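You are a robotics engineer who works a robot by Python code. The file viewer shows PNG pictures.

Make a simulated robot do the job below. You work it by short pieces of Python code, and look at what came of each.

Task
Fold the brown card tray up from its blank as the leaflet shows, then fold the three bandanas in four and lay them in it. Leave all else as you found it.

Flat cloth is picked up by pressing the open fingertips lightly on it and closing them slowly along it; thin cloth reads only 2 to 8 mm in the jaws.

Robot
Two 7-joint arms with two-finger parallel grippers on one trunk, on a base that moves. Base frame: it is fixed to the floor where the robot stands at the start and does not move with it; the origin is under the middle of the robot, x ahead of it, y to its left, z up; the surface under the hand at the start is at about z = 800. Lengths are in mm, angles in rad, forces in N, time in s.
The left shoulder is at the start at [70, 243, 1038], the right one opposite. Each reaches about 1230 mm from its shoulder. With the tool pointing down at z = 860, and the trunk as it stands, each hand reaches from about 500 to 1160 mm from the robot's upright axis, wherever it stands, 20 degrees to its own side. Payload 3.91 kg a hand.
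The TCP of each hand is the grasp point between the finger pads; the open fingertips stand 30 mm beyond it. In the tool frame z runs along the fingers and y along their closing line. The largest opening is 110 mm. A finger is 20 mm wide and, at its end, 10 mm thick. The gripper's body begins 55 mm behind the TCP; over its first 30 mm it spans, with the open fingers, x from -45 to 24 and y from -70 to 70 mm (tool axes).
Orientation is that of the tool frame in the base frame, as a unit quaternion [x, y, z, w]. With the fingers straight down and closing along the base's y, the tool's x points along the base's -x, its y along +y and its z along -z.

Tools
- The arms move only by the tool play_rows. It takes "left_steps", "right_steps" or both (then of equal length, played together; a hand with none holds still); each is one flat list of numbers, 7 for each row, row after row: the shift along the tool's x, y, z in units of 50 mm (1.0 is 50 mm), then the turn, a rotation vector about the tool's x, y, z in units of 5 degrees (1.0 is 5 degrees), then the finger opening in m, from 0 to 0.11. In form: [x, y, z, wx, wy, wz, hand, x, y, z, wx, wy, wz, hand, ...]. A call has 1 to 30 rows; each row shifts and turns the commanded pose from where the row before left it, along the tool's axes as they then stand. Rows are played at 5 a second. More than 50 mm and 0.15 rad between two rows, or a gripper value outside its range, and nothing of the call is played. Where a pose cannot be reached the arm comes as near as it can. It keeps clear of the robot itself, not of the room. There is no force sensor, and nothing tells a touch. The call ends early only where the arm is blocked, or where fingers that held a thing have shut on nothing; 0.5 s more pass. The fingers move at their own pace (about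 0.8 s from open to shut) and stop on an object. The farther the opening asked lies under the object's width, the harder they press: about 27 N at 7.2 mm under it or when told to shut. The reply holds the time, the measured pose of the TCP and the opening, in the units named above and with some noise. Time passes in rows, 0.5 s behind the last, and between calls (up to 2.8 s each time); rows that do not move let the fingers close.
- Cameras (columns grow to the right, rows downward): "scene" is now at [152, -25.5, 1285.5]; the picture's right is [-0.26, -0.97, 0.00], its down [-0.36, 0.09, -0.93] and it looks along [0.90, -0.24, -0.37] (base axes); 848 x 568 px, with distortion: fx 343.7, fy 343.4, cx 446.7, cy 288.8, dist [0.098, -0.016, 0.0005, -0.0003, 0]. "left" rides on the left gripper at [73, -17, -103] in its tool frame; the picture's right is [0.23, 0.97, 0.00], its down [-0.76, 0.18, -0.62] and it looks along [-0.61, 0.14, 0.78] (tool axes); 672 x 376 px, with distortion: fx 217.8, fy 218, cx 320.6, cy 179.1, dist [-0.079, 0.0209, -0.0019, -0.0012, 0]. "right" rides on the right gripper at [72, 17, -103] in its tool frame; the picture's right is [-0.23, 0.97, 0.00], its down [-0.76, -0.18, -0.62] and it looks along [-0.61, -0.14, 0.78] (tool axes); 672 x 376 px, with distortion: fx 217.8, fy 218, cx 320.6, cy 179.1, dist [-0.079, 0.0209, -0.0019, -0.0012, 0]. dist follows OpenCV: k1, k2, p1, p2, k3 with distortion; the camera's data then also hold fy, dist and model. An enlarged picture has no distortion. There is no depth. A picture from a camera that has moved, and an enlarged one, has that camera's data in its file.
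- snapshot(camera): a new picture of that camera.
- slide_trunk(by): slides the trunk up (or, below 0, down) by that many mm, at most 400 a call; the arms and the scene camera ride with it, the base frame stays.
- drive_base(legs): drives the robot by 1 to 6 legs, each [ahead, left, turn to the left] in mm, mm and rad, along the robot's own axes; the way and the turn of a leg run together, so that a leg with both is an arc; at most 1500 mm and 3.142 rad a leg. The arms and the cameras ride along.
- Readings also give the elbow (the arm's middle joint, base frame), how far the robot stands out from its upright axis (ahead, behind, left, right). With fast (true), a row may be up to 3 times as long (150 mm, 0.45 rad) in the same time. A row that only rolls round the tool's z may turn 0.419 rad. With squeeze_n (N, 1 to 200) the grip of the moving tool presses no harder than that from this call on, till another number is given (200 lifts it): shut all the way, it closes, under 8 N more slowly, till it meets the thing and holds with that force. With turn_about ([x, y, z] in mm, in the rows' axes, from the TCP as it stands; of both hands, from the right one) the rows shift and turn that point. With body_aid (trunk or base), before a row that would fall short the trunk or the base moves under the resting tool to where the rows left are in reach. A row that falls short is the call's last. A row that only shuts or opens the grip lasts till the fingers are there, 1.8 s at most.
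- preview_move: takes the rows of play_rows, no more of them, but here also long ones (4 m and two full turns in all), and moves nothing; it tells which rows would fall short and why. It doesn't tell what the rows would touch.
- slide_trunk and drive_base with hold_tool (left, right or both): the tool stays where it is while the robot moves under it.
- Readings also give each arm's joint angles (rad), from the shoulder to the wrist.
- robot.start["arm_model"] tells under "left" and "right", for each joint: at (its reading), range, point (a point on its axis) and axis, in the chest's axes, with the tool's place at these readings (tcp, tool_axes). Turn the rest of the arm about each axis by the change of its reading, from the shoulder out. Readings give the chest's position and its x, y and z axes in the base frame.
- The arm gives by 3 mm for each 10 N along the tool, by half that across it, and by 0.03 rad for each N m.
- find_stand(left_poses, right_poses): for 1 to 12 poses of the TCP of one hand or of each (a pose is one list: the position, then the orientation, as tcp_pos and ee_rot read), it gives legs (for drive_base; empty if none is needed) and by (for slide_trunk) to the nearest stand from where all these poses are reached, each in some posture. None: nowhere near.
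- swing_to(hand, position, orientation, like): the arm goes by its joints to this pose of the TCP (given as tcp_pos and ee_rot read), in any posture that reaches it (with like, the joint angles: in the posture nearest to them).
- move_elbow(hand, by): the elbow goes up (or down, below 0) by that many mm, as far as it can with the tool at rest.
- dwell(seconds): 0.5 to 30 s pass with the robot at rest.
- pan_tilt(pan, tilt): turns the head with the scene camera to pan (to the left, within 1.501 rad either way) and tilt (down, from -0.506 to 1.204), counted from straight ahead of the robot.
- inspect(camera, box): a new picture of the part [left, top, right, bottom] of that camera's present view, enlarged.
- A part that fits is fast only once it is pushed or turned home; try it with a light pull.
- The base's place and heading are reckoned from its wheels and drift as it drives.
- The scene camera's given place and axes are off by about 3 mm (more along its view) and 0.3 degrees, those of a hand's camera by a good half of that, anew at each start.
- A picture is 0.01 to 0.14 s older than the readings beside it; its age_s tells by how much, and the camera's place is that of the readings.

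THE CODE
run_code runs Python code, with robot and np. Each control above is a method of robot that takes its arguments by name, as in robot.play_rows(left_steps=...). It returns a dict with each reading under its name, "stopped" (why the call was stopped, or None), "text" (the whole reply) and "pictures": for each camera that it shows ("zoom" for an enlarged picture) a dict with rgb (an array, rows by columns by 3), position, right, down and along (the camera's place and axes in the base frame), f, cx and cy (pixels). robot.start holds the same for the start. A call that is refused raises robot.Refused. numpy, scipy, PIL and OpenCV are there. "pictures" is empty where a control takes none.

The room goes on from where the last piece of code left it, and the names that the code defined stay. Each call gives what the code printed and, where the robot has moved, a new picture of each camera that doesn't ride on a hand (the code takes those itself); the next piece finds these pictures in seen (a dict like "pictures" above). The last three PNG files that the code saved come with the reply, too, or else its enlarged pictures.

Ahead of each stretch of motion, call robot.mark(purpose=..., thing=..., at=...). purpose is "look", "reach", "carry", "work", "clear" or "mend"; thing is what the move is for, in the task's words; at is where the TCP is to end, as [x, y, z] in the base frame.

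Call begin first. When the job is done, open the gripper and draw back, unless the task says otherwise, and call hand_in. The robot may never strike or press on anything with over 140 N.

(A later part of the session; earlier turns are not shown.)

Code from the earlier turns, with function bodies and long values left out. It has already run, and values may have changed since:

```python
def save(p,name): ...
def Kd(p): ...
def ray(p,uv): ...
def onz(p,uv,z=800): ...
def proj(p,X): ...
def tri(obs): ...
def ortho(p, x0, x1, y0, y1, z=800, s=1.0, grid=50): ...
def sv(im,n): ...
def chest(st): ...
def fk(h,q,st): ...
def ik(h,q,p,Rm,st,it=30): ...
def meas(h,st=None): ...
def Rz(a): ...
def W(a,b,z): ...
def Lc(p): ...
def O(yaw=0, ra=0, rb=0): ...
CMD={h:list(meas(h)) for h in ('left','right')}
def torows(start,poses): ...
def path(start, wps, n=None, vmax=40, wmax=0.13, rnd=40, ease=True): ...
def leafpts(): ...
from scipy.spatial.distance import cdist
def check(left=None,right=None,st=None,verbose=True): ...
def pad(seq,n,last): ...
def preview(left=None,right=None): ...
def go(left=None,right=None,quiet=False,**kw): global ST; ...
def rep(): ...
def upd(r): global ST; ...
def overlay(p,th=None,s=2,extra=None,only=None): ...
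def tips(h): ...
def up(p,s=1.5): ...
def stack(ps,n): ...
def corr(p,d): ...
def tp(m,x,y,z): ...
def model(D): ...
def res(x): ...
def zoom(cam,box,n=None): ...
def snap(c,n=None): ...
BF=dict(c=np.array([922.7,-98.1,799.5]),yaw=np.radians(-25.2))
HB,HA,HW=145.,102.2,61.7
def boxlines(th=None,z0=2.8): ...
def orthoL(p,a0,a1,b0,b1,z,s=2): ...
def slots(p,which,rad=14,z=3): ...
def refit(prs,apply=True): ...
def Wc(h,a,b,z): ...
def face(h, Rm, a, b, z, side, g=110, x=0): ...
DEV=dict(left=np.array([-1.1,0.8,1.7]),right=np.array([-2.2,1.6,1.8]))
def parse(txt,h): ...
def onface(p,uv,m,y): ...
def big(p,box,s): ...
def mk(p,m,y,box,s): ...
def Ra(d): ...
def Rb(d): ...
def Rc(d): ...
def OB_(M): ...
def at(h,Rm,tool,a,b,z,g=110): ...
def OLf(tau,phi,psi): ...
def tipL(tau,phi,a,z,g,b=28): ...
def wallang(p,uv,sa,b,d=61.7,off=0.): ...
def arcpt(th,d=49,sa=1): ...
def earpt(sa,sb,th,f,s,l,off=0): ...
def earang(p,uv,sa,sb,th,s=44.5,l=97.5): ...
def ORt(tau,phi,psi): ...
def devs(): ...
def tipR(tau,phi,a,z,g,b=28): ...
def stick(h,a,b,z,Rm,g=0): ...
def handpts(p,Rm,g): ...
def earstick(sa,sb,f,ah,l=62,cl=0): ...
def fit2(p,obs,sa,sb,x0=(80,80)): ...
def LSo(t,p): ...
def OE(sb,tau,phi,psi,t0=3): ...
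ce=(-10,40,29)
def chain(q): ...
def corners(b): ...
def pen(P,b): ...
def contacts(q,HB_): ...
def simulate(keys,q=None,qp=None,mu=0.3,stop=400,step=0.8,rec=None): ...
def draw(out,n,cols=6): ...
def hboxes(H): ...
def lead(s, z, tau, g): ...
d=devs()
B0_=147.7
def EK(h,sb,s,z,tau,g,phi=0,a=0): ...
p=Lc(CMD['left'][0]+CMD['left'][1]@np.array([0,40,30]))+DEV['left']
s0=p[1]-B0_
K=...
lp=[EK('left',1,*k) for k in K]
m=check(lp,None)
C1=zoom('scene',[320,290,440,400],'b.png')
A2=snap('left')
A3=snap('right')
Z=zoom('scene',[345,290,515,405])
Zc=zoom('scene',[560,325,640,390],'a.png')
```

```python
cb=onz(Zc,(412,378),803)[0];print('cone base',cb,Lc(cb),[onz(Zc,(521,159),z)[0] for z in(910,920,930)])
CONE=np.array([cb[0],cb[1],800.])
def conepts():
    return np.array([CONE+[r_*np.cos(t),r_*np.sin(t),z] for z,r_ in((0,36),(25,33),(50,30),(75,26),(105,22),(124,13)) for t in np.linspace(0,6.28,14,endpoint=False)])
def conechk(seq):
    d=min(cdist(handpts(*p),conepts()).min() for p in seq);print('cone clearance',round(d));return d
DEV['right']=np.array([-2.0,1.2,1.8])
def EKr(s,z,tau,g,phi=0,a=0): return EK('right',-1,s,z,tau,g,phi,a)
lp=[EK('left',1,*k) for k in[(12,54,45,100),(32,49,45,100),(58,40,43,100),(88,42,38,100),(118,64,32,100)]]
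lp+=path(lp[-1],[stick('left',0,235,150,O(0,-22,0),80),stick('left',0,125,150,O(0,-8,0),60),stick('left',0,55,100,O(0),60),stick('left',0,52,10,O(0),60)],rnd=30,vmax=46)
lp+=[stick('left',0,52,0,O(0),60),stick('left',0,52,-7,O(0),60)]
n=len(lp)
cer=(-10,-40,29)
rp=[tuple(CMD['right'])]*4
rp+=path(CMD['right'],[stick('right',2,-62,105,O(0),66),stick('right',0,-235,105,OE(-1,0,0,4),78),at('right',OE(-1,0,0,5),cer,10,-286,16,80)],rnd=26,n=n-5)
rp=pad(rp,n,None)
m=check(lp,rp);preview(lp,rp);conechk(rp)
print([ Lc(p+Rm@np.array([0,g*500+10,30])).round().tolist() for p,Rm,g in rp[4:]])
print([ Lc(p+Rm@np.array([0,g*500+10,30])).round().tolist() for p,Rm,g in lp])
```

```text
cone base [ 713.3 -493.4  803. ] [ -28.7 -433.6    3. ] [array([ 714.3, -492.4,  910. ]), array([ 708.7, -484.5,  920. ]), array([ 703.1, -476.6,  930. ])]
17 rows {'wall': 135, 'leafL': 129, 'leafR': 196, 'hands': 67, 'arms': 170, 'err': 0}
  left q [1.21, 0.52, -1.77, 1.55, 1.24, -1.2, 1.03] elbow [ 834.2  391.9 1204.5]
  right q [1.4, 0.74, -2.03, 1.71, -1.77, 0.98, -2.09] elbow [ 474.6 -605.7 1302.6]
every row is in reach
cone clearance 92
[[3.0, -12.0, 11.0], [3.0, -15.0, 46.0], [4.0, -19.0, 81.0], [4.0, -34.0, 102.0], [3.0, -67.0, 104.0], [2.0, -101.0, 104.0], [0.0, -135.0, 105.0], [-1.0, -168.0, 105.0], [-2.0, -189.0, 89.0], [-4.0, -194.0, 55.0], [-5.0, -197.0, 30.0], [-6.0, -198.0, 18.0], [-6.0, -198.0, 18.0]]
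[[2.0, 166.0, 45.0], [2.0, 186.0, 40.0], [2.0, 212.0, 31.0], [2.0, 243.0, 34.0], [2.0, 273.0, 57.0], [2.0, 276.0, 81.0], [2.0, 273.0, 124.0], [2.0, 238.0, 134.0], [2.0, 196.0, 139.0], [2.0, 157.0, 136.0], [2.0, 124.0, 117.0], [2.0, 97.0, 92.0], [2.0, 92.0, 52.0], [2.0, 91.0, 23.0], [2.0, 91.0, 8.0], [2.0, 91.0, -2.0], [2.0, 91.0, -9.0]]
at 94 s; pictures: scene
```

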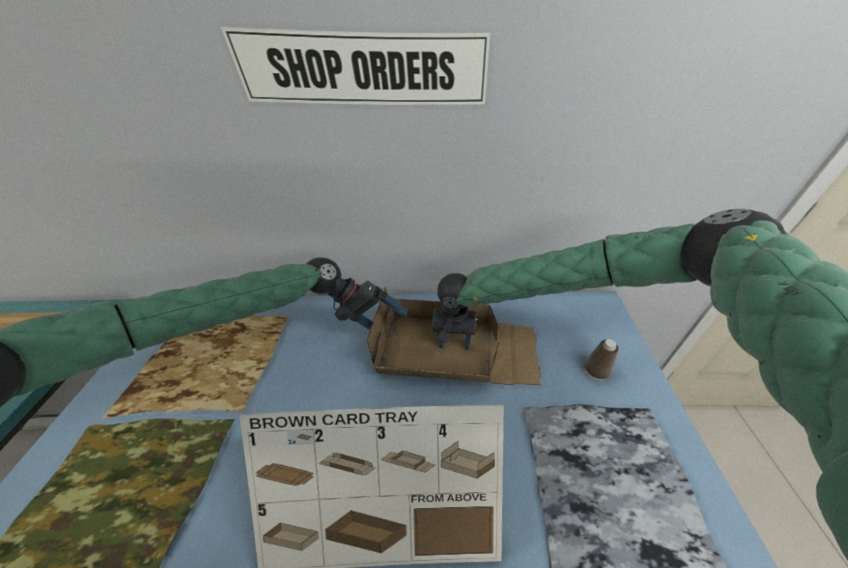

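```python
lp=[EK('left',1,*k) for k in[(12,54,45,100),(32,49,45,100),(58,40,43,100),(90,42,38,100),(124,62,32,100)]]
lp+=path(lp[-1],[stick('left',0,245,150,O(0,-22,0),80),stick('left',0,125,150,O(0,-8,0),60),stick('left',0,55,100,O(0),60),stick('left',0,52,10,O(0),60)],rnd=30,n=n-7)
lp+=[stick('left',0,52,0,O(0),60),stick('left',0,52,-7,O(0),60)]
m=check(lp,rp,verbose=False);assert min(m['wall'],m['hands'],m['leafR'],m['leafL'])>15
robot.mark(purpose='reach',thing='right end wall of the brown card tray',at=rp[-1][0].tolist())
r=go(lp,rp);print(devs())
Z=zoom('scene',[320,280,550,420]);refit(slots(Z,[(1,1),(-1,1),(1,-1),(-1,-1)]))
TH=dict(F=78,N=73,eLF=80,eLN=80,eRF=78,eRN=79,L=38)
sv(overlay(Z,TH,s=1.5),'a.png');Rz_=zoom('right',[215,30,315,230]);sv(overlay(Rz_,TH,extra=tips('right'),s=1.5),'b.png')
im,AA,BB=orthoL(Rz_,-34,20,-290,-268,3,4);f=im.astype(float)[:,::-1];BB=BB[:,::-1];d=f[...,0]-f[...,2]
print('edge b',[round(float(BB[i][np.argmax(d[i]>0.5*(d[i,-8:].mean()+d[i,:8].mean()))]),1) for i in range(10,200,40)])
```

```text
left loc [ 1.2 50.1 32.7] dev [-0.6 -0.9 11.6] rot [0.  0.  0.1] gap 59.5 q [1.21, 0.54, -1.75, 1.59, 1.23, -1.22, 1.05] elb [830.0, 400.0, 1212.0]
right loc [  -3.4 -248.2   47.4] dev [-2.1  1.6  2.1] rot [-0.2 -0.  -0.1] gap 80.0 q [1.42, 0.74, -2.04, 1.74, -1.78, 0.98, -2.06] elb [471.0, -610.1, 1308.0]
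t 97.5 chest [197.2, 88.0, 1387.0]
{'left': array([ 1.2, -1.9,  9.7]), 'right': array([-0.1,  0.4,  0.3])}
slot 1 1 [ 53.8 140.9 142.4  34.3]
slot -1 1 [-53.9 141.  182.1  36.7]
slot 1 -1 [  54.  -141.9  178.9   36. ]
slot -1 -1 [ -53.7 -141.6  164.6   36.3]
shift [ 0.  -0.4] turn 0.02 res 0.2
BF [ 909.4 -106.1  800. ] -23.05
edge b [-279.1, -278.9, -278.9, -278.9, -278.9]
at 98 s; pictures: scene, a.png, b.png
```

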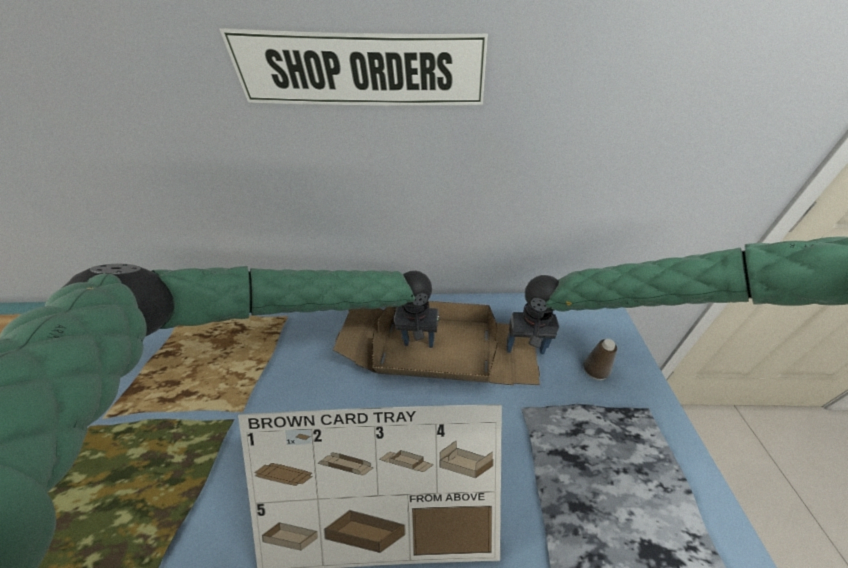

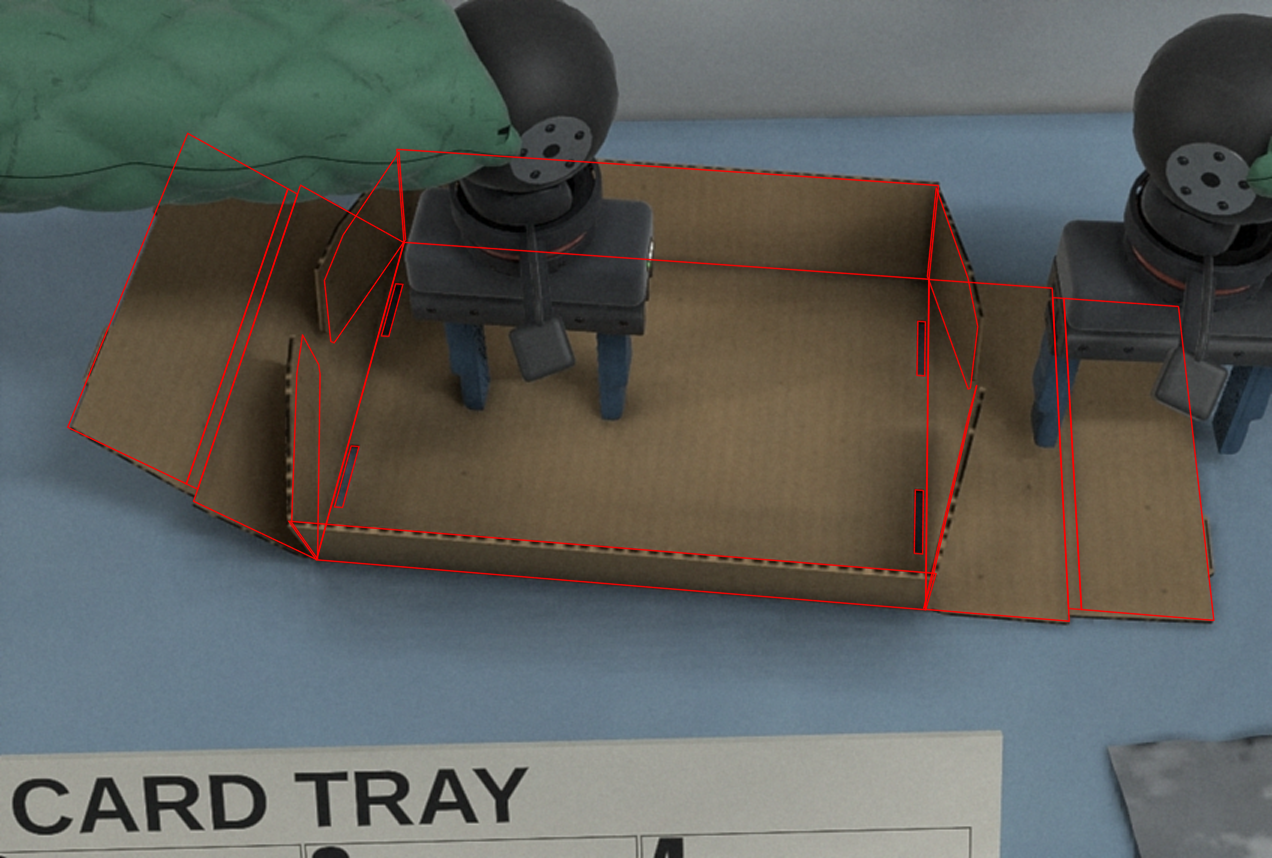

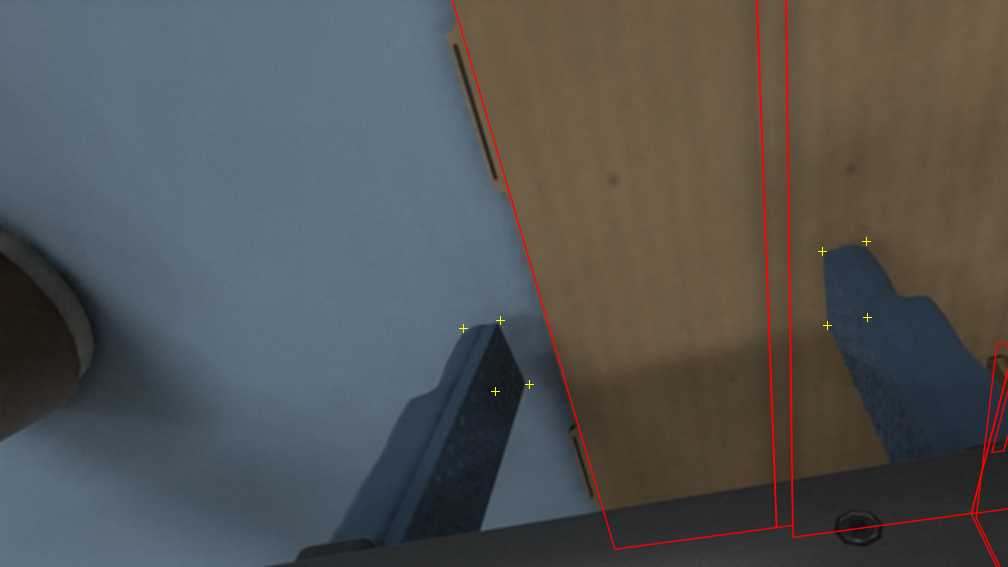

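```python
DEV['right']=np.array([-2.1,1.5,2.0])
K4=[(128.3,9.5,11,80),(125,11,17,80),(120,17,25,80),(113,28,33,80),(103,42,40,84),(89,53,45,90),(68,58,45,96),(46,59,45,100),(26,57,45,100),(11,55,45,100),(1,55,45,100)]
out,q,qp=simulate(K4,np.radians([5,2.3,2.3]));print([(np.degrees(o[1]).round().astype(int).tolist(),round(o[2])) for o in out])
RE=lambda t,f,s: OE(-1,t,f,s)
r1=[at('right',RE(0,0,5),cer,10,-b,z,80) for b,z in((285,6),(284,0.6),(282,-0.2),(277.5,-0.2),(274,-0.2))]
r1+=[at('right',RE(t,0,5),cer,10,-b,z,80) for t,b,z in ((0.3,273.8,3),(1,273.2,8),(2,272.2,13))]
r2=[at('right',RE(t,f,5),cer,10,-b,z,80) for t,f,b,z in ((3,5,272.1,13.5),(4.5,11,272,14),(6,17,271.9,14),(7.5,23,271.8,14),(8,27,271.8,14))]
r2+=[at('right',RE(8,27,s),cer,10,-272.2,14,80) for s in (2,0)]
r3=[EKr(*k,phi) for k,phi in zip(K4[1:],(25,21,16,10,5,0,0,0,0,0))]
m=check(None,r1+r2+r3);preview(None,r1+r2+r3);assert min(m['wall'],m['hands'],m['leafR'],m['leafL'],conechk(r1+r2+r3))>15
robot.mark(purpose='work',thing='right end wall of the brown card tray',at=r3[-1][0].tolist())
r=go(None,r1);d=devs();print(d)
assert d['right'][1]<-1.5
r=go(None,r2);d=devs();print(d)
A1=zoom('right',[215,110,315,190],'a.png')
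Z=zoom('scene',[345,290,515,405]);refit(slots(Z,[(1,1),(-1,1),(1,-1),(-1,-1)]))
```

```text
[([6, 5, 4], 5), ([9, 6, 5], 2), ([12, 8, 7], 2), ([17, 10, 9], 1), ([23, 12, 11], 2), ([35, 12, 9], 4), ([51, 7, 3], 6), ([49, 14, 10], 17), ([59, 14, 10], 13), ([65, 23, 14], 31)]
25 rows {'wall': 167, 'leafL': 126, 'leafR': 174, 'hands': 59, 'arms': 185, 'err': 0}
  left q [1.19, 0.52, -1.76, 1.54, 1.23, -1.2, 1.02] elbow [ 830.   391.8 1202.6]
  right q [1.37, 0.77, -1.97, 1.71, -1.04, 0.45, -2.61] elbow [ 457.9 -616.4 1292.6]
every row is in reach
cone clearance 58
left loc [ 1.7 50.6 32.7] dev [-0.1 -0.8 11.6] rot [0.  0.  0.1] gap 59.7 q [1.21, 0.54, -1.75, 1.59, 1.23, -1.22, 1.05] elb [831.0, 401.0, 1211.0]
right loc [  -3.1 -239.4   44.7] dev [-1.9 -2.   1.4] rot [-0.7  0.1 -0.3] gap 81.8 q [1.41, 0.73, -2.03, 1.73, -1.78, 0.97, -2.06] elb [473.0, -608.0, 1302.0]
t 99.5 chest [196.7, 86.8, 1386.8]
{'left': array([ 1.7, -1.8,  9.7]), 'right': array([ 0.2, -3.5, -0.6])}
left loc [ 2.2 50.9 32.7] dev [ 0.4 -0.5 11.6] rot [ 0.  -0.1  0.1] gap 59.7 q [1.21, 0.54, -1.75, 1.59, 1.23, -1.22, 1.05] elb [831.0, 400.0, 1211.0]
right loc [ -13.1 -237.8   42.3] dev [-2.2  1.   2. ] rot [-0.2  0.1  0.3] gap 80.0 q [1.27, 0.85, -1.95, 1.91, -2.56, 0.85, -1.5] elb [410.0, -634.0, 1260.0]
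t 101.3 chest [196.8, 87.9, 1386.1]
{'left': array([ 2.2, -1.5,  9.7]), 'right': array([-0.1, -0.5,  0. ])}
slot 1 1 [ 54.3 143.6 144.8  35. ]
slot -1 1 [-53.4 143.4 172.3  36.3]
slot 1 -1 [  55.3 -139.1  175.    36. ]
slot -1 -1 [ -52.9 -139.2  156.3   36. ]
shift [0.8 2.2] turn 0.15 res 0.3
BF [ 911.  -104.4  800. ] -22.90
at 101 s; pictures: scene, a.png
```

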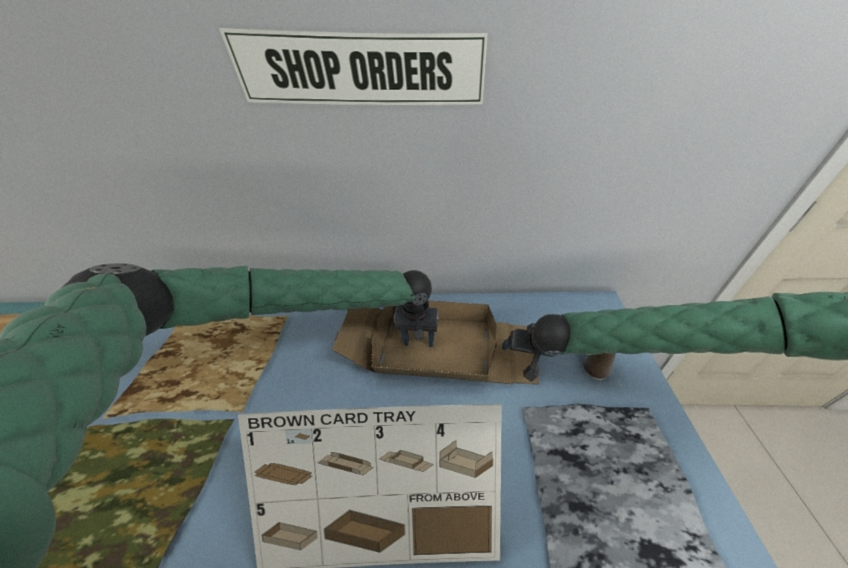

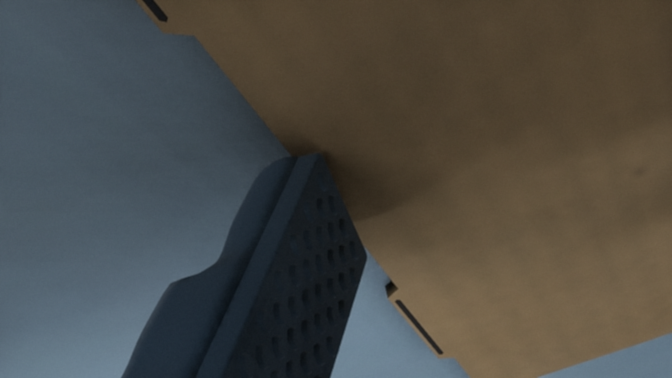

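```python
r0=[at('right',RE(t,f,s),cer,10,-b,z,80) for t,f,s,b,z in((7,22,1,282,15),(5,15,2,285,12),(2.5,8,3.5,286,8),(0.5,2,5,285.5,3),(0,0,5,283,-0.5),(0,0,5,278,-0.5),(0,0,5,274.3,-0.5))]
robot.mark(purpose='mend',thing='right end wall of the brown card tray',at=r0[-1][0].tolist())
r=go(None,r0);d=devs();print(d)
A0=zoom('right',[215,110,315,190])
assert d['right'][1]<-1.5
r1=[at('right',RE(t,f,s),cer,10,-b,z,80) for t,f,s,b,z in((0.5,0,5,274,2.5),(1.5,5,5,273.5,5),(2.5,11,5,273,7),(3.5,16,5,272.6,8.3),(3.5,16,0,272.3,8.3),(4,16,-3,272.6,8.3))]
r=go(None,r1);d=devs();print(d)
A1=zoom('right',[215,110,315,190]);stack([A0,A1],'a.png')
Z=zoom('scene',[345,290,515,405]);refit(slots(Z,[(1,1),(-1,1),(1,-1),(-1,-1)]))
```

```text
left loc [ 1.5 48.7 32.7] dev [ 0.4 -0.5 11.6] rot [ 0.  -0.1  0.1] gap 59.7 q [1.21, 0.54, -1.75, 1.59, 1.23, -1.22, 1.05] elb [831.0, 399.9, 1212.0]
right loc [  -3.1 -239.9   32.1] dev [-1.9 -1.5  3.5] rot [-0.9  0.3 -0.2] gap 81.4 q [1.42, 0.7, -2.06, 1.7, -1.78, 0.97, -2.05] elb [487.0, -598.0, 1303.0]
t 102.9 chest [196.7, 88.0, 1387.1]
{'left': array([ 2.2, -1.5,  9.7]), 'right': array([ 0.2, -3. ,  1.5])}
left loc [ 1.7 48.8 32.7] dev [ 0.6 -0.4 11.6] rot [ 0.  -0.1  0.1] gap 59.7 q [1.21, 0.54, -1.75, 1.59, 1.23, -1.22, 1.05] elb [831.0, 401.0, 1211.0]
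right loc [  -5.8 -239.3   37.9] dev [-1.6 -2.1  1.3] rot [-0.5  0.1  0.2] gap 81.3 q [1.37, 0.78, -2.04, 1.84, -2.23, 0.87, -1.63] elb [450.0, -620.0, 1290.0]
t 104.4 chest [197.2, 86.9, 1386.1]
{'left': array([ 2.4, -1.4,  9.7]), 'right': array([ 0.5, -3.6, -0.7])}
[(378, 672, 3), (378, 672, 3)]
slot 1 1 [ 54.  143.5 150.7  35.7]
slot -1 1 [-54.1 143.2 171.7  36. ]
slot 1 -1 [  54.6 -139.1  176.    36.3]
slot -1 -1 [ -53.1 -139.3  167.2   36.7]
shift [0.4 2.1] turn 0.16 res 0.3
BF [ 912.2 -102.7  800. ] -22.74
at 104 s; pictures: scene, a.png
```

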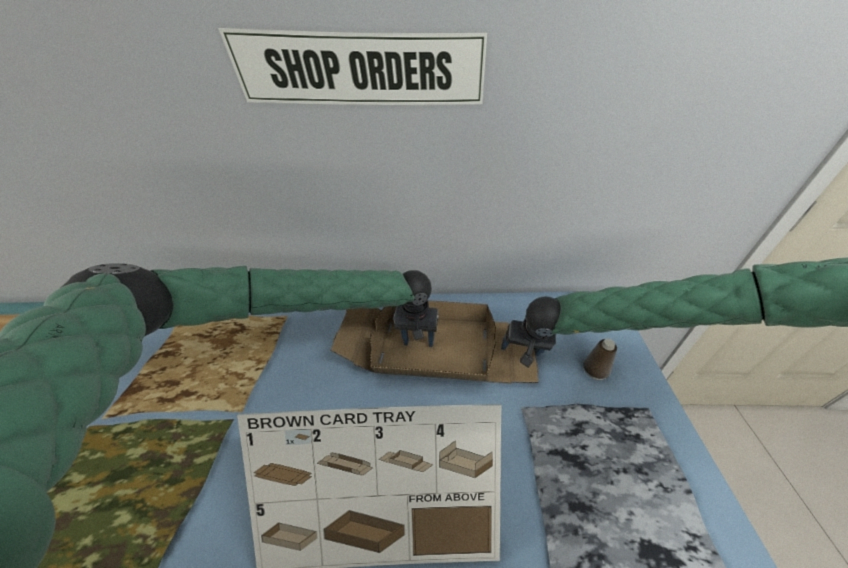

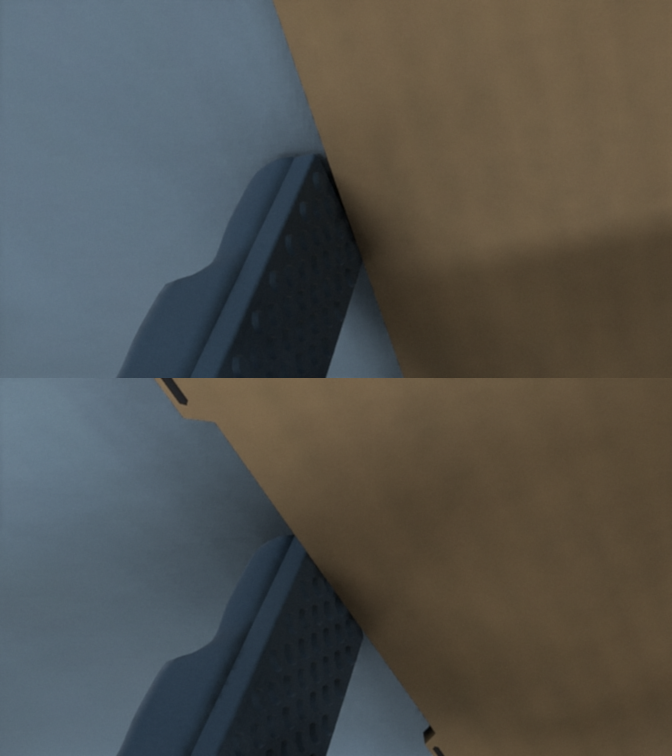

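```python
print(onface(A1,[(295,535-378),(364,636-378)],meas('right'),-40.6))
p=Lc(CMD['right'][0]+CMD['right'][1]@np.array([0,-40,30]))+DEV['right'];s0=-p[1]-B0_;print(p,s0)
K=[(s0-0.8,p[2]+3,12,80,16),(s0-3.5,p[2]+6,18,80,16),(s0-9,14,25,80,14),(108,19,31,80,11),(95,27,37,84,7),(76,39,42,90,3),(53,47,45,96,0),(31,51,45,100,0),(14,54,45,100,0),(3,55,45,100,0),(0,55,45,100,0)]
rp=[EKr(*k) for k in K]
m=check(None,rp);assert min(m['wall'],m['hands'],m['leafR'],m['leafL'],conechk(rp))>15
robot.mark(purpose='work',thing='right end wall of the brown card tray',at=rp[-1][0].tolist())
r=go(None,rp);print(devs())
C1=zoom('scene',[430,285,560,400],'b.png');A2=snap('left');A3=snap('right');stack([A2,A3],'c.png')
Z=zoom('scene',[345,290,515,405]);refit(slots(Z,[(1,1),(-1,1),(1,-1),(-1,-1)]))
```

```text
[[ 13.9 -40.6  21.3]
 [ -8.8 -40.6  28.6]]
[  -0.5 -273.8    4.6] 126.13530347284205
11 rows {'wall': 167, 'leafL': 126, 'leafR': 214, 'hands': 54, 'arms': 203, 'err': 0}
  left q [1.19, 0.52, -1.76, 1.55, 1.23, -1.2, 1.02] elbow [ 830.1  391.8 1202.5]
  right q [1.31, 0.77, -1.88, 1.7, -1.13, 0.5, -2.56] elbow [ 451.1 -616.9 1271.2]
cone clearance 69
left loc [ 1.3 47.  32.7] dev [ 0.4 -0.2 11.6] rot [ 0.  -0.1  0.1] gap 59.5 q [1.21, 0.54, -1.75, 1.59, 1.23, -1.22, 1.05] elb [831.0, 401.0, 1211.0]
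right loc [  -0.2 -134.9  111.8] dev [-2.3  0.1  2.2] rot [-0.3 -0.1 -0. ] gap 99.8 q [1.31, 0.79, -1.86, 1.74, -1.19, 0.5, -2.5] elb [442.0, -620.0, 1272.0]
t 106.9 chest [197.2, 87.8, 1386.5]
{'left': array([ 2.2, -1.2,  9.7]), 'right': array([-0.2, -1.4,  0.2])}
[(376, 672, 3), (376, 672, 3)]
slot 1 1 [ 54.5 150.3 154.7  35.7]
slot -1 1 [-53.9 150.4 174.9  36. ]
slot 1 -1 [  54.1 -132.6  167.8   36.7]
slot -1 -1 [ -76.5 -152.   134.4   32.3]
shift [-5.4  4. ] turn -1.33 res 16.0
BF [908.7 -96.9 800. ] -24.07
at 107 s; pictures: scene, b.png, c.png
```

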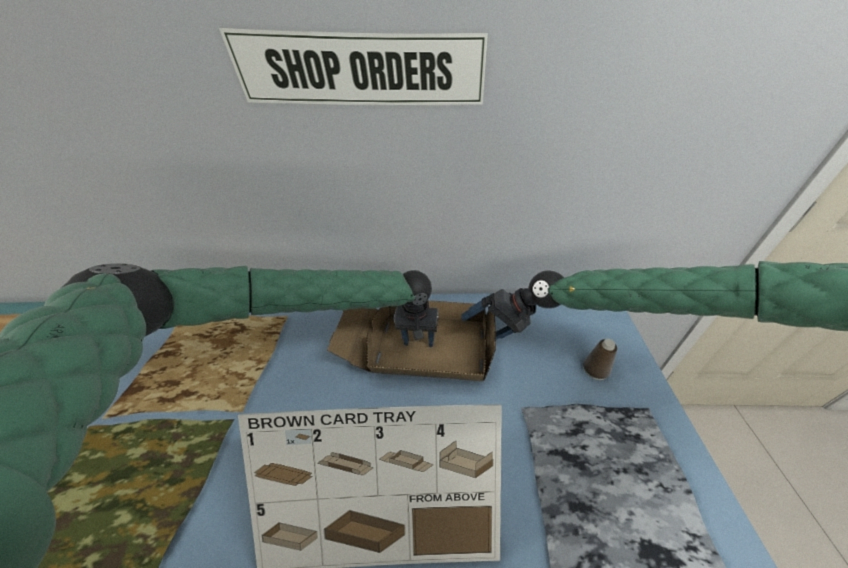

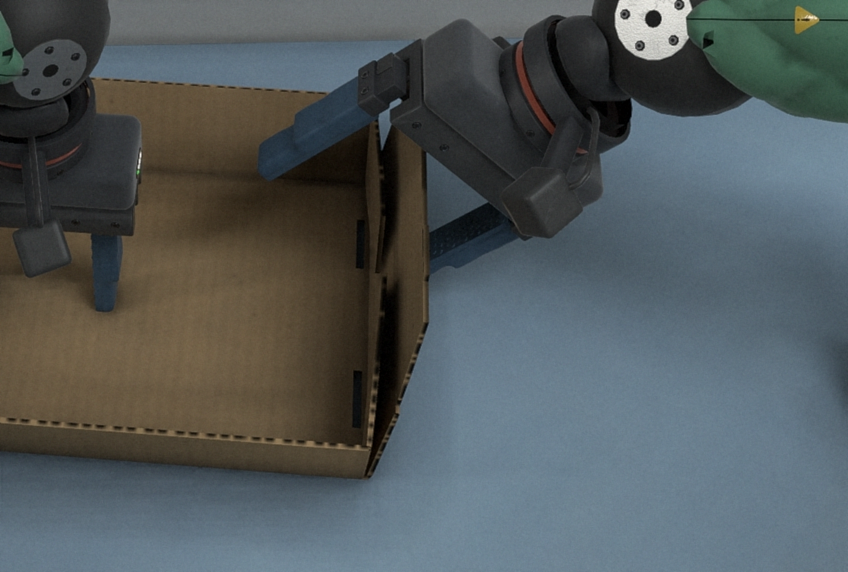

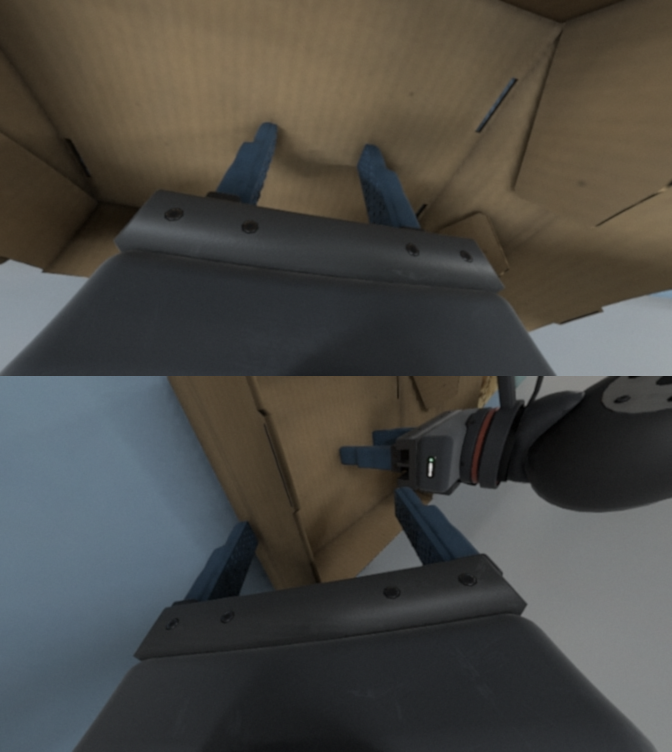

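```python
BF['c']=np.array([912.2,-102.7,800.]);BF['yaw']=np.radians(-22.74)
def fitbox(which=[(1,1),(-1,1),(1,-1),(-1,-1)],apply=True,box=[335,290,515,405],rad=14):
    Z=zoom('scene',box);prs=slots(Z,which,rad=rad)
    D=np.array([np.array(p[1])-p[0] for p in prs]);med=np.median(D,0);prs=[p for p,d in zip(prs,D) if np.linalg.norm(d-med)<5]
    refit(prs,apply);return Z
Z=fitbox(rad=16)
def boxlines(th=None,z0=2.8):
    th={**dict(F=0,N=0,eLF=0,eLN=0,eRF=0,eRN=0,L=0,R=0,Ls=0,Rs=0,Li=0,Ri=0),**(th or {})};Ls={}
    for sa in(1,-1):
        for sb in(1,-1): Ls['slot%d%d'%(sa,sb)]=[(sa*35.6,sb*139.3,z0),(sa*72,sb*139.3,z0),(sa*72,sb*143.3,z0),(sa*35.6,sb*143.3,z0),(sa*35.6,sb*139.3,z0)]
    for k,sa in(('F',1),('N',-1)):
        t=np.radians(th[k]);d=np.array([sa*np.cos(t),0,np.sin(t)]);nn=np.array([-sa*np.sin(t),0,np.cos(t)]);o=np.array([sa*HA,0,2]);eb=np.array([0,1.,0])
        Ls[k]=[o+eb*HB,o+eb*HB+d*HW,o-eb*HB+d*HW,o-eb*HB]
        for e,sb in(('L',1),('R',-1)):
            f=np.radians(th['e'+e+k]);dd=sb*eb*np.cos(f)+nn*np.sin(f);oo=o+sb*eb*144.5
            Ls['e'+e+k]=[oo+d*s+dd*l for s,l in[(2,0),(2,94),(5.5,97.5),(44.5,97.5),(55.5,73),(60,0),(2,0)]]
    for k,sb in(('L',1),('R',-1)):
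        o=np.array([0,sb*B0_,1.5]);t=0;ea=np.array([1.,0,0])
        for nm,l,w in((k,63.6,102),(k+'s',6.4,95.3),(k+'i',61,95.3)):
            t+=np.radians(th[nm]);d=np.array([0,sb*np.cos(t),np.sin(t)])
            Ls['p'+nm]=[o+ea*w,o+ea*w+d*l,o-ea*w+d*l,o-ea*w,o+ea*w];o=o+d*l
    return Ls
TH=dict(F=78,N=73,eLF=77,eLN=77,eRF=85,eRN=85,L=38,R=82)
C1=zoom('scene',[430,285,560,400]);sv(overlay(C1,TH,s=1.4),'a.png');sv(overlay(snap('right'),TH),'b.png')
m_=meas('right');print(Lc(m_[0]+m_[1]@np.array([0,-50,30])))
```

```text
slot 1 1 [ 54.3 150.3 153.4  35.7]
slot -1 1 [-53.7 150.4 177.6  36.3]
slot 1 -1 [  54.  -132.6  174.7   36.7]
slot -1 -1 [ -74.8 -153.3  231.4   41.3]
shift [0.2 9. ] turn -0.04 res 0.2
BF [915.9 -94.5 800. ] -22.78
[  -0.3 -158.3   55.3]
at 107 s; pictures: a.png, b.png
```

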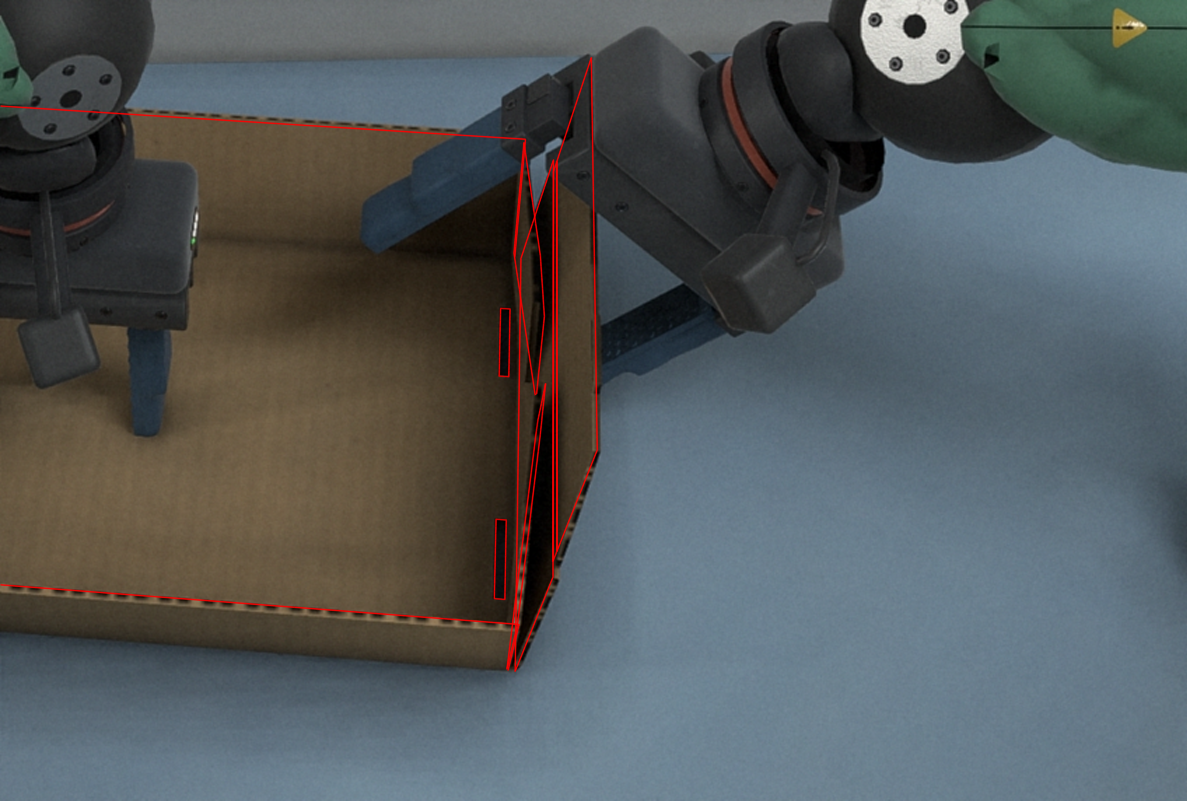

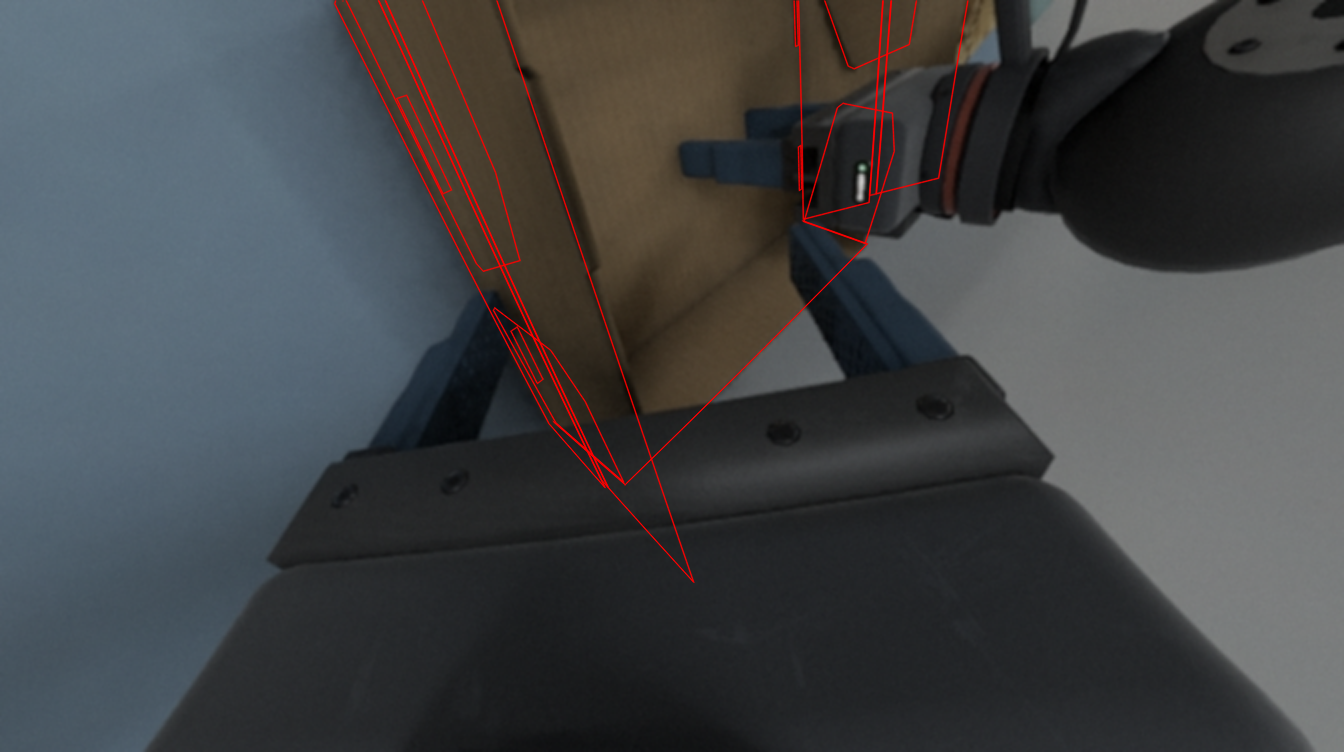

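```python
K=[(18,53,45,100),(36,48,45,100),(60,39,43,100),(90,39,38,100),(122,54,32,96),(140,70,28,64),(150,76,25,34),(152,72,25,24)]
rp=[EKr(*k) for k in K]
m=check(None,rp);assert min(m['wall'],m['hands'],m['leafR'],m['leafL'],conechk(rp))>15
robot.mark(purpose='reach',thing='right inner wall of the brown card tray',at=rp[-1][0].tolist())
r=go(None,rp);print(devs())
Z=fitbox()
TH=dict(F=78,N=73,eLF=77,eLN=77,eRF=77,eRN=77,L=38,R=35)
C1=zoom('scene',[450,285,580,400]);sv(overlay(C1,TH,s=1.4),'a.png');Rr=snap('right');sv(overlay(Rr,TH),'b.png')
```

```text
8 rows {'wall': 167, 'leafL': 126, 'leafR': 221, 'hands': 63, 'arms': 212, 'err': 0}
  left q [1.19, 0.52, -1.76, 1.55, 1.23, -1.2, 1.02] elbow [ 830.1  391.9 1202.6]
  right q [1.46, 0.91, -2.04, 1.75, -1.38, 0.7, -2.4] elbow [ 393.8 -655.9 1332.6]
cone clearance 45
left loc [ 1.  38.  32.7] dev [ 0.5 -0.3 11.6] rot [ 0.  -0.1  0.1] gap 59.5 q [1.21, 0.54, -1.75, 1.59, 1.23, -1.22, 1.05] elb [831.0, 401.0, 1211.0]
right loc [  -0.2 -302.1  104.1] dev [-2.3  0.9  1.8] rot [-0.  -0.1  0.1] gap 23.7 q [1.48, 0.93, -2.04, 1.78, -1.41, 0.71, -2.37] elb [386.0, -659.0, 1336.0]
t 108.8 chest [196.8, 87.2, 1385.2]
{'left': array([ 2.3, -1.3,  9.7]), 'right': array([-0.2, -0.6, -0.2])}
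slot 1 1 [ 54.1 141.3 149.3  35.3]
slot -1 1 [-54.1 141.3 169.   36. ]
slot 1 -1 [  53.5 -141.4  169.4   36. ]
slot -1 -1 [ -54.2 -141.1  174.2   36. ]
shift [-0.2  0. ] turn -0.07 res 0.3
BF [915.7 -94.4 800. ] -22.85
at 109 s; pictures: scene, a.png, b.png
```

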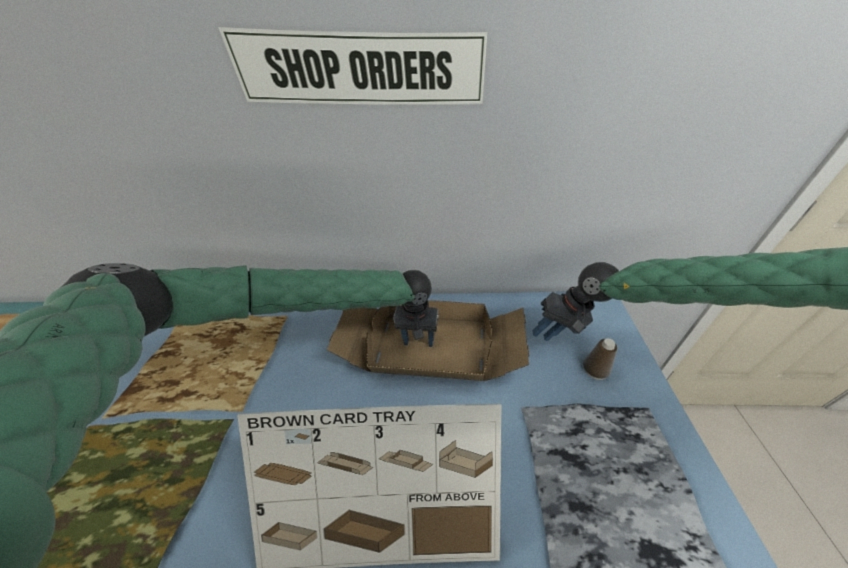

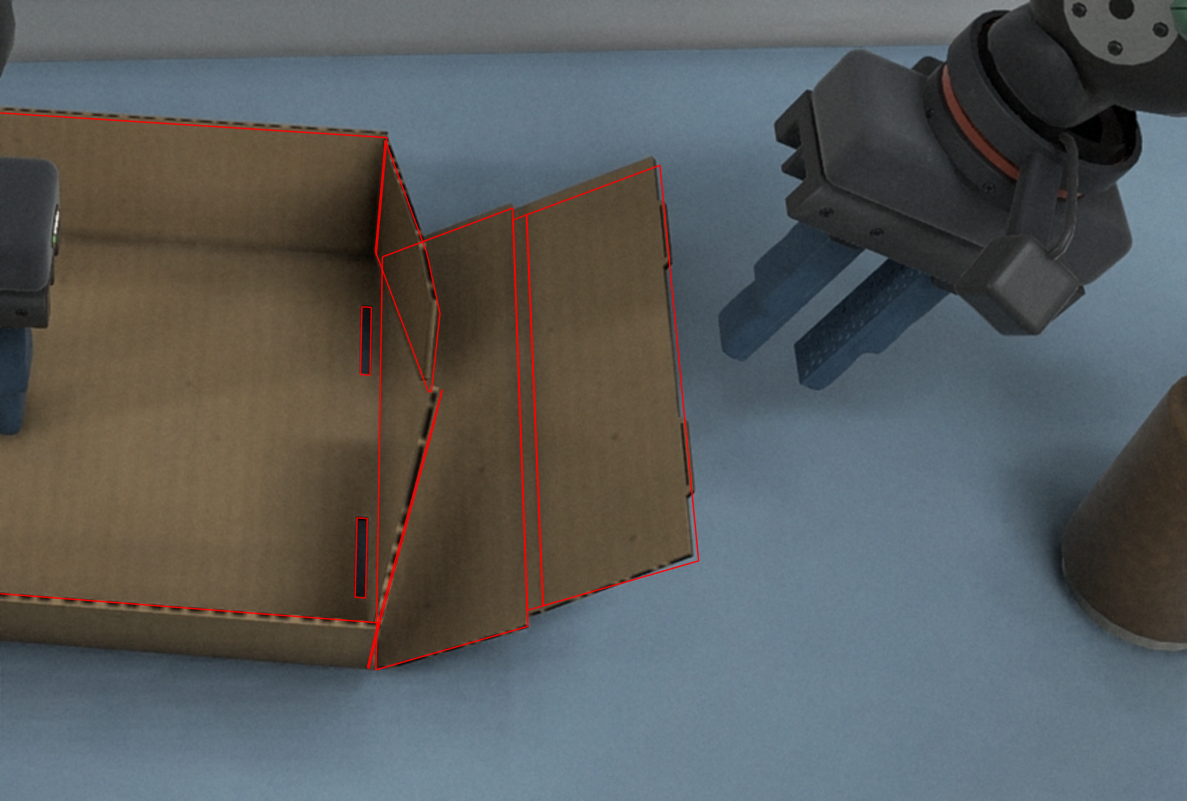

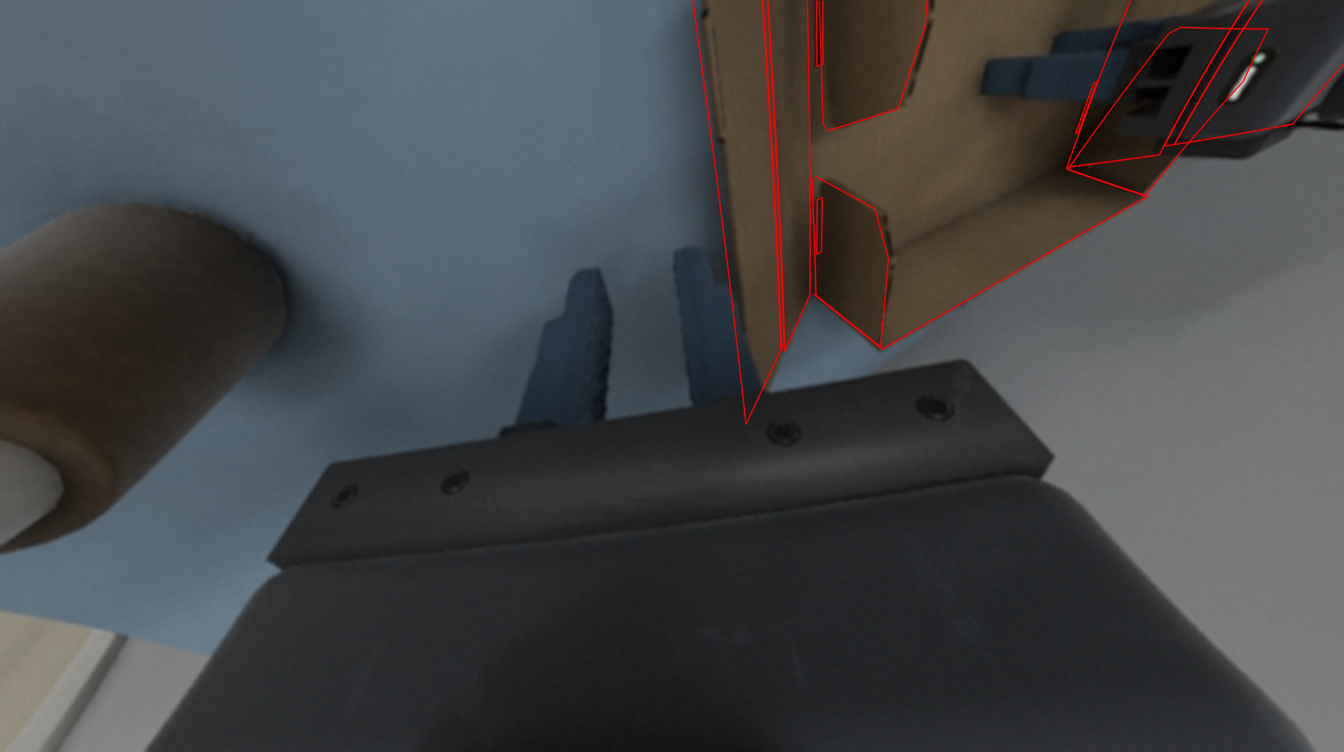

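```python
def onI(al,be,d):
    o,dd,n,l=chain(np.radians([al,be*.54,be*.46]))[2];return o+dd*d-n*1.5
def rollkey(al,be,d,tau,g=None,sT=None):
    P_=onI(al,be,d);t=np.radians(tau);ey=np.array([-np.cos(t),np.sin(t)])
    if al+be<180-tau: P_=P_-ey*10
    if g is None: g=(sT-P_[0])/np.cos(t)
    T=P_-ey*g;return (T[0],T[1],tau,g)
def rollkeys(a0):
    e=onI(a0,0,61)
    K=[lead(e[0]+17,e[1]-8,26,24),lead(e[0]+12,e[1]-17,29,24),lead(e[0]+2,e[1]-15,33,26),rollkey(a0+10,8,46,36,30),rollkey(60,18,47,37,36),rollkey(71,27,48,37,44),rollkey(81,37,49,36,52),rollkey(88,48,49,33,60),
     rollkey(89,64,49,28,64),rollkey(89,80,48,22,sT=5),rollkey(89,95,47,15,sT=3),rollkey(89.5,110,47,8,sT=2.5),rollkey(90,125,47,3,sT=2),rollkey(90,140,47,0,sT=1.5),rollkey(90,153,47,0,sT=1.5),rollkey(90,165,47,0,sT=1.5),(1.5,19,0,9.6)]
    return K
K5=rollkeys(36.5);print(np.array(K5))
for mu,st,ds,a0 in((.3,5000,0,36.5),(.1,400,0,36.5),(.5,5000,0,34),(.3,5000,4,36.5)):
    KK=[(k[0]+ds,)+k[1:] for k in [(152,72,25,24)]+K5]
    out,q,qp=simulate(KK,np.radians([a0,0,0]),np.radians([a0,0,0]),stop=st,mu=mu)
    print([(int(np.degrees(o[1][0])),int(np.degrees(o[1][1:].sum())),round(o[2])) for o in out])
    if ds==0 and mu==.3: draw(out,'a.png',6)
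```

```text
[[144.8  59.7  26.   24. ]
 [139.2  49.6  29.   24. ]
 [130.   49.1  33.   26. ]
 [108.1  65.7  36.   30. ]
 [ 82.   80.6  37.   36. ]
 [ 59.1  83.3  37.   44. ]
 [ 37.2  78.1  36.   52. ]
 [ 24.1  67.9  33.   60. ]
 [ 11.1  64.   28.   64. ]
 [  5.   58.2  22.   59.3]
 [  3.   53.   15.   55.7]
 [  2.5  46.8   8.   52.7]
 [  2.   39.3   3.   47.3]
 [  1.5  31.7   0.   39.1]
 [  1.5  24.7   0.   30.5]
 [  1.5  20.2   0.   21.5]
 [  1.5  19.    0.    9.6]]
[(36, 0, 0), (36, 0, 0), (36, 0, 0), (46, 9, 1), (58, 20, 2), (69, 30, 3), (78, 41, 3), (84, 53, 4), (85, 69, 5), (86, 83, 13), (87, 95, 18), (88, 109, 19), (88, 124, 24), (89, 139, 29), (89, 152, 27), (89, 164, 28), (89, 179, 29)]
[(36, 0, 0), (36, 0, 0), (36, 0, 0), (46, 9, 1), (58, 20, 2), (68, 31, 3), (77, 43, 4), (83, 55, 4), (88, 64, 5), (87, 81, 7), (88, 95, 10), (88, 109, 12), (88, 124, 16), (89, 139, 20), (89, 152, 18), (89, 164, 19), (89, 179, 21)]
[(34, 0, 0), (34, 0, 0), (35, 1, 0), (45, 10, 1), (58, 21, 2), (68, 31, 3), (78, 41, 3), (84, 53, 4), (86, 68, 5), (86, 83, 14), (87, 95, 20), (88, 109, 20), (88, 124, 24), (89, 139, 30), (89, 152, 29), (89, 164, 29), (89, 179, 30)]
[(36, 0, 0), (36, 0, 0), (36, 0, 0), (44, 8, 1), (57, 19, 2), (67, 29, 2), (77, 40, 3), (83, 52, 4), (85, 67, 6), (84, 84, 7), (83, 99, 12), (83, 113, 11), (84, 128, 15), (86, 143, 19), (86, 156, 20), (86, 168, 20), (86, 182, 21)]
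at 109 s; pictures: a.png
```

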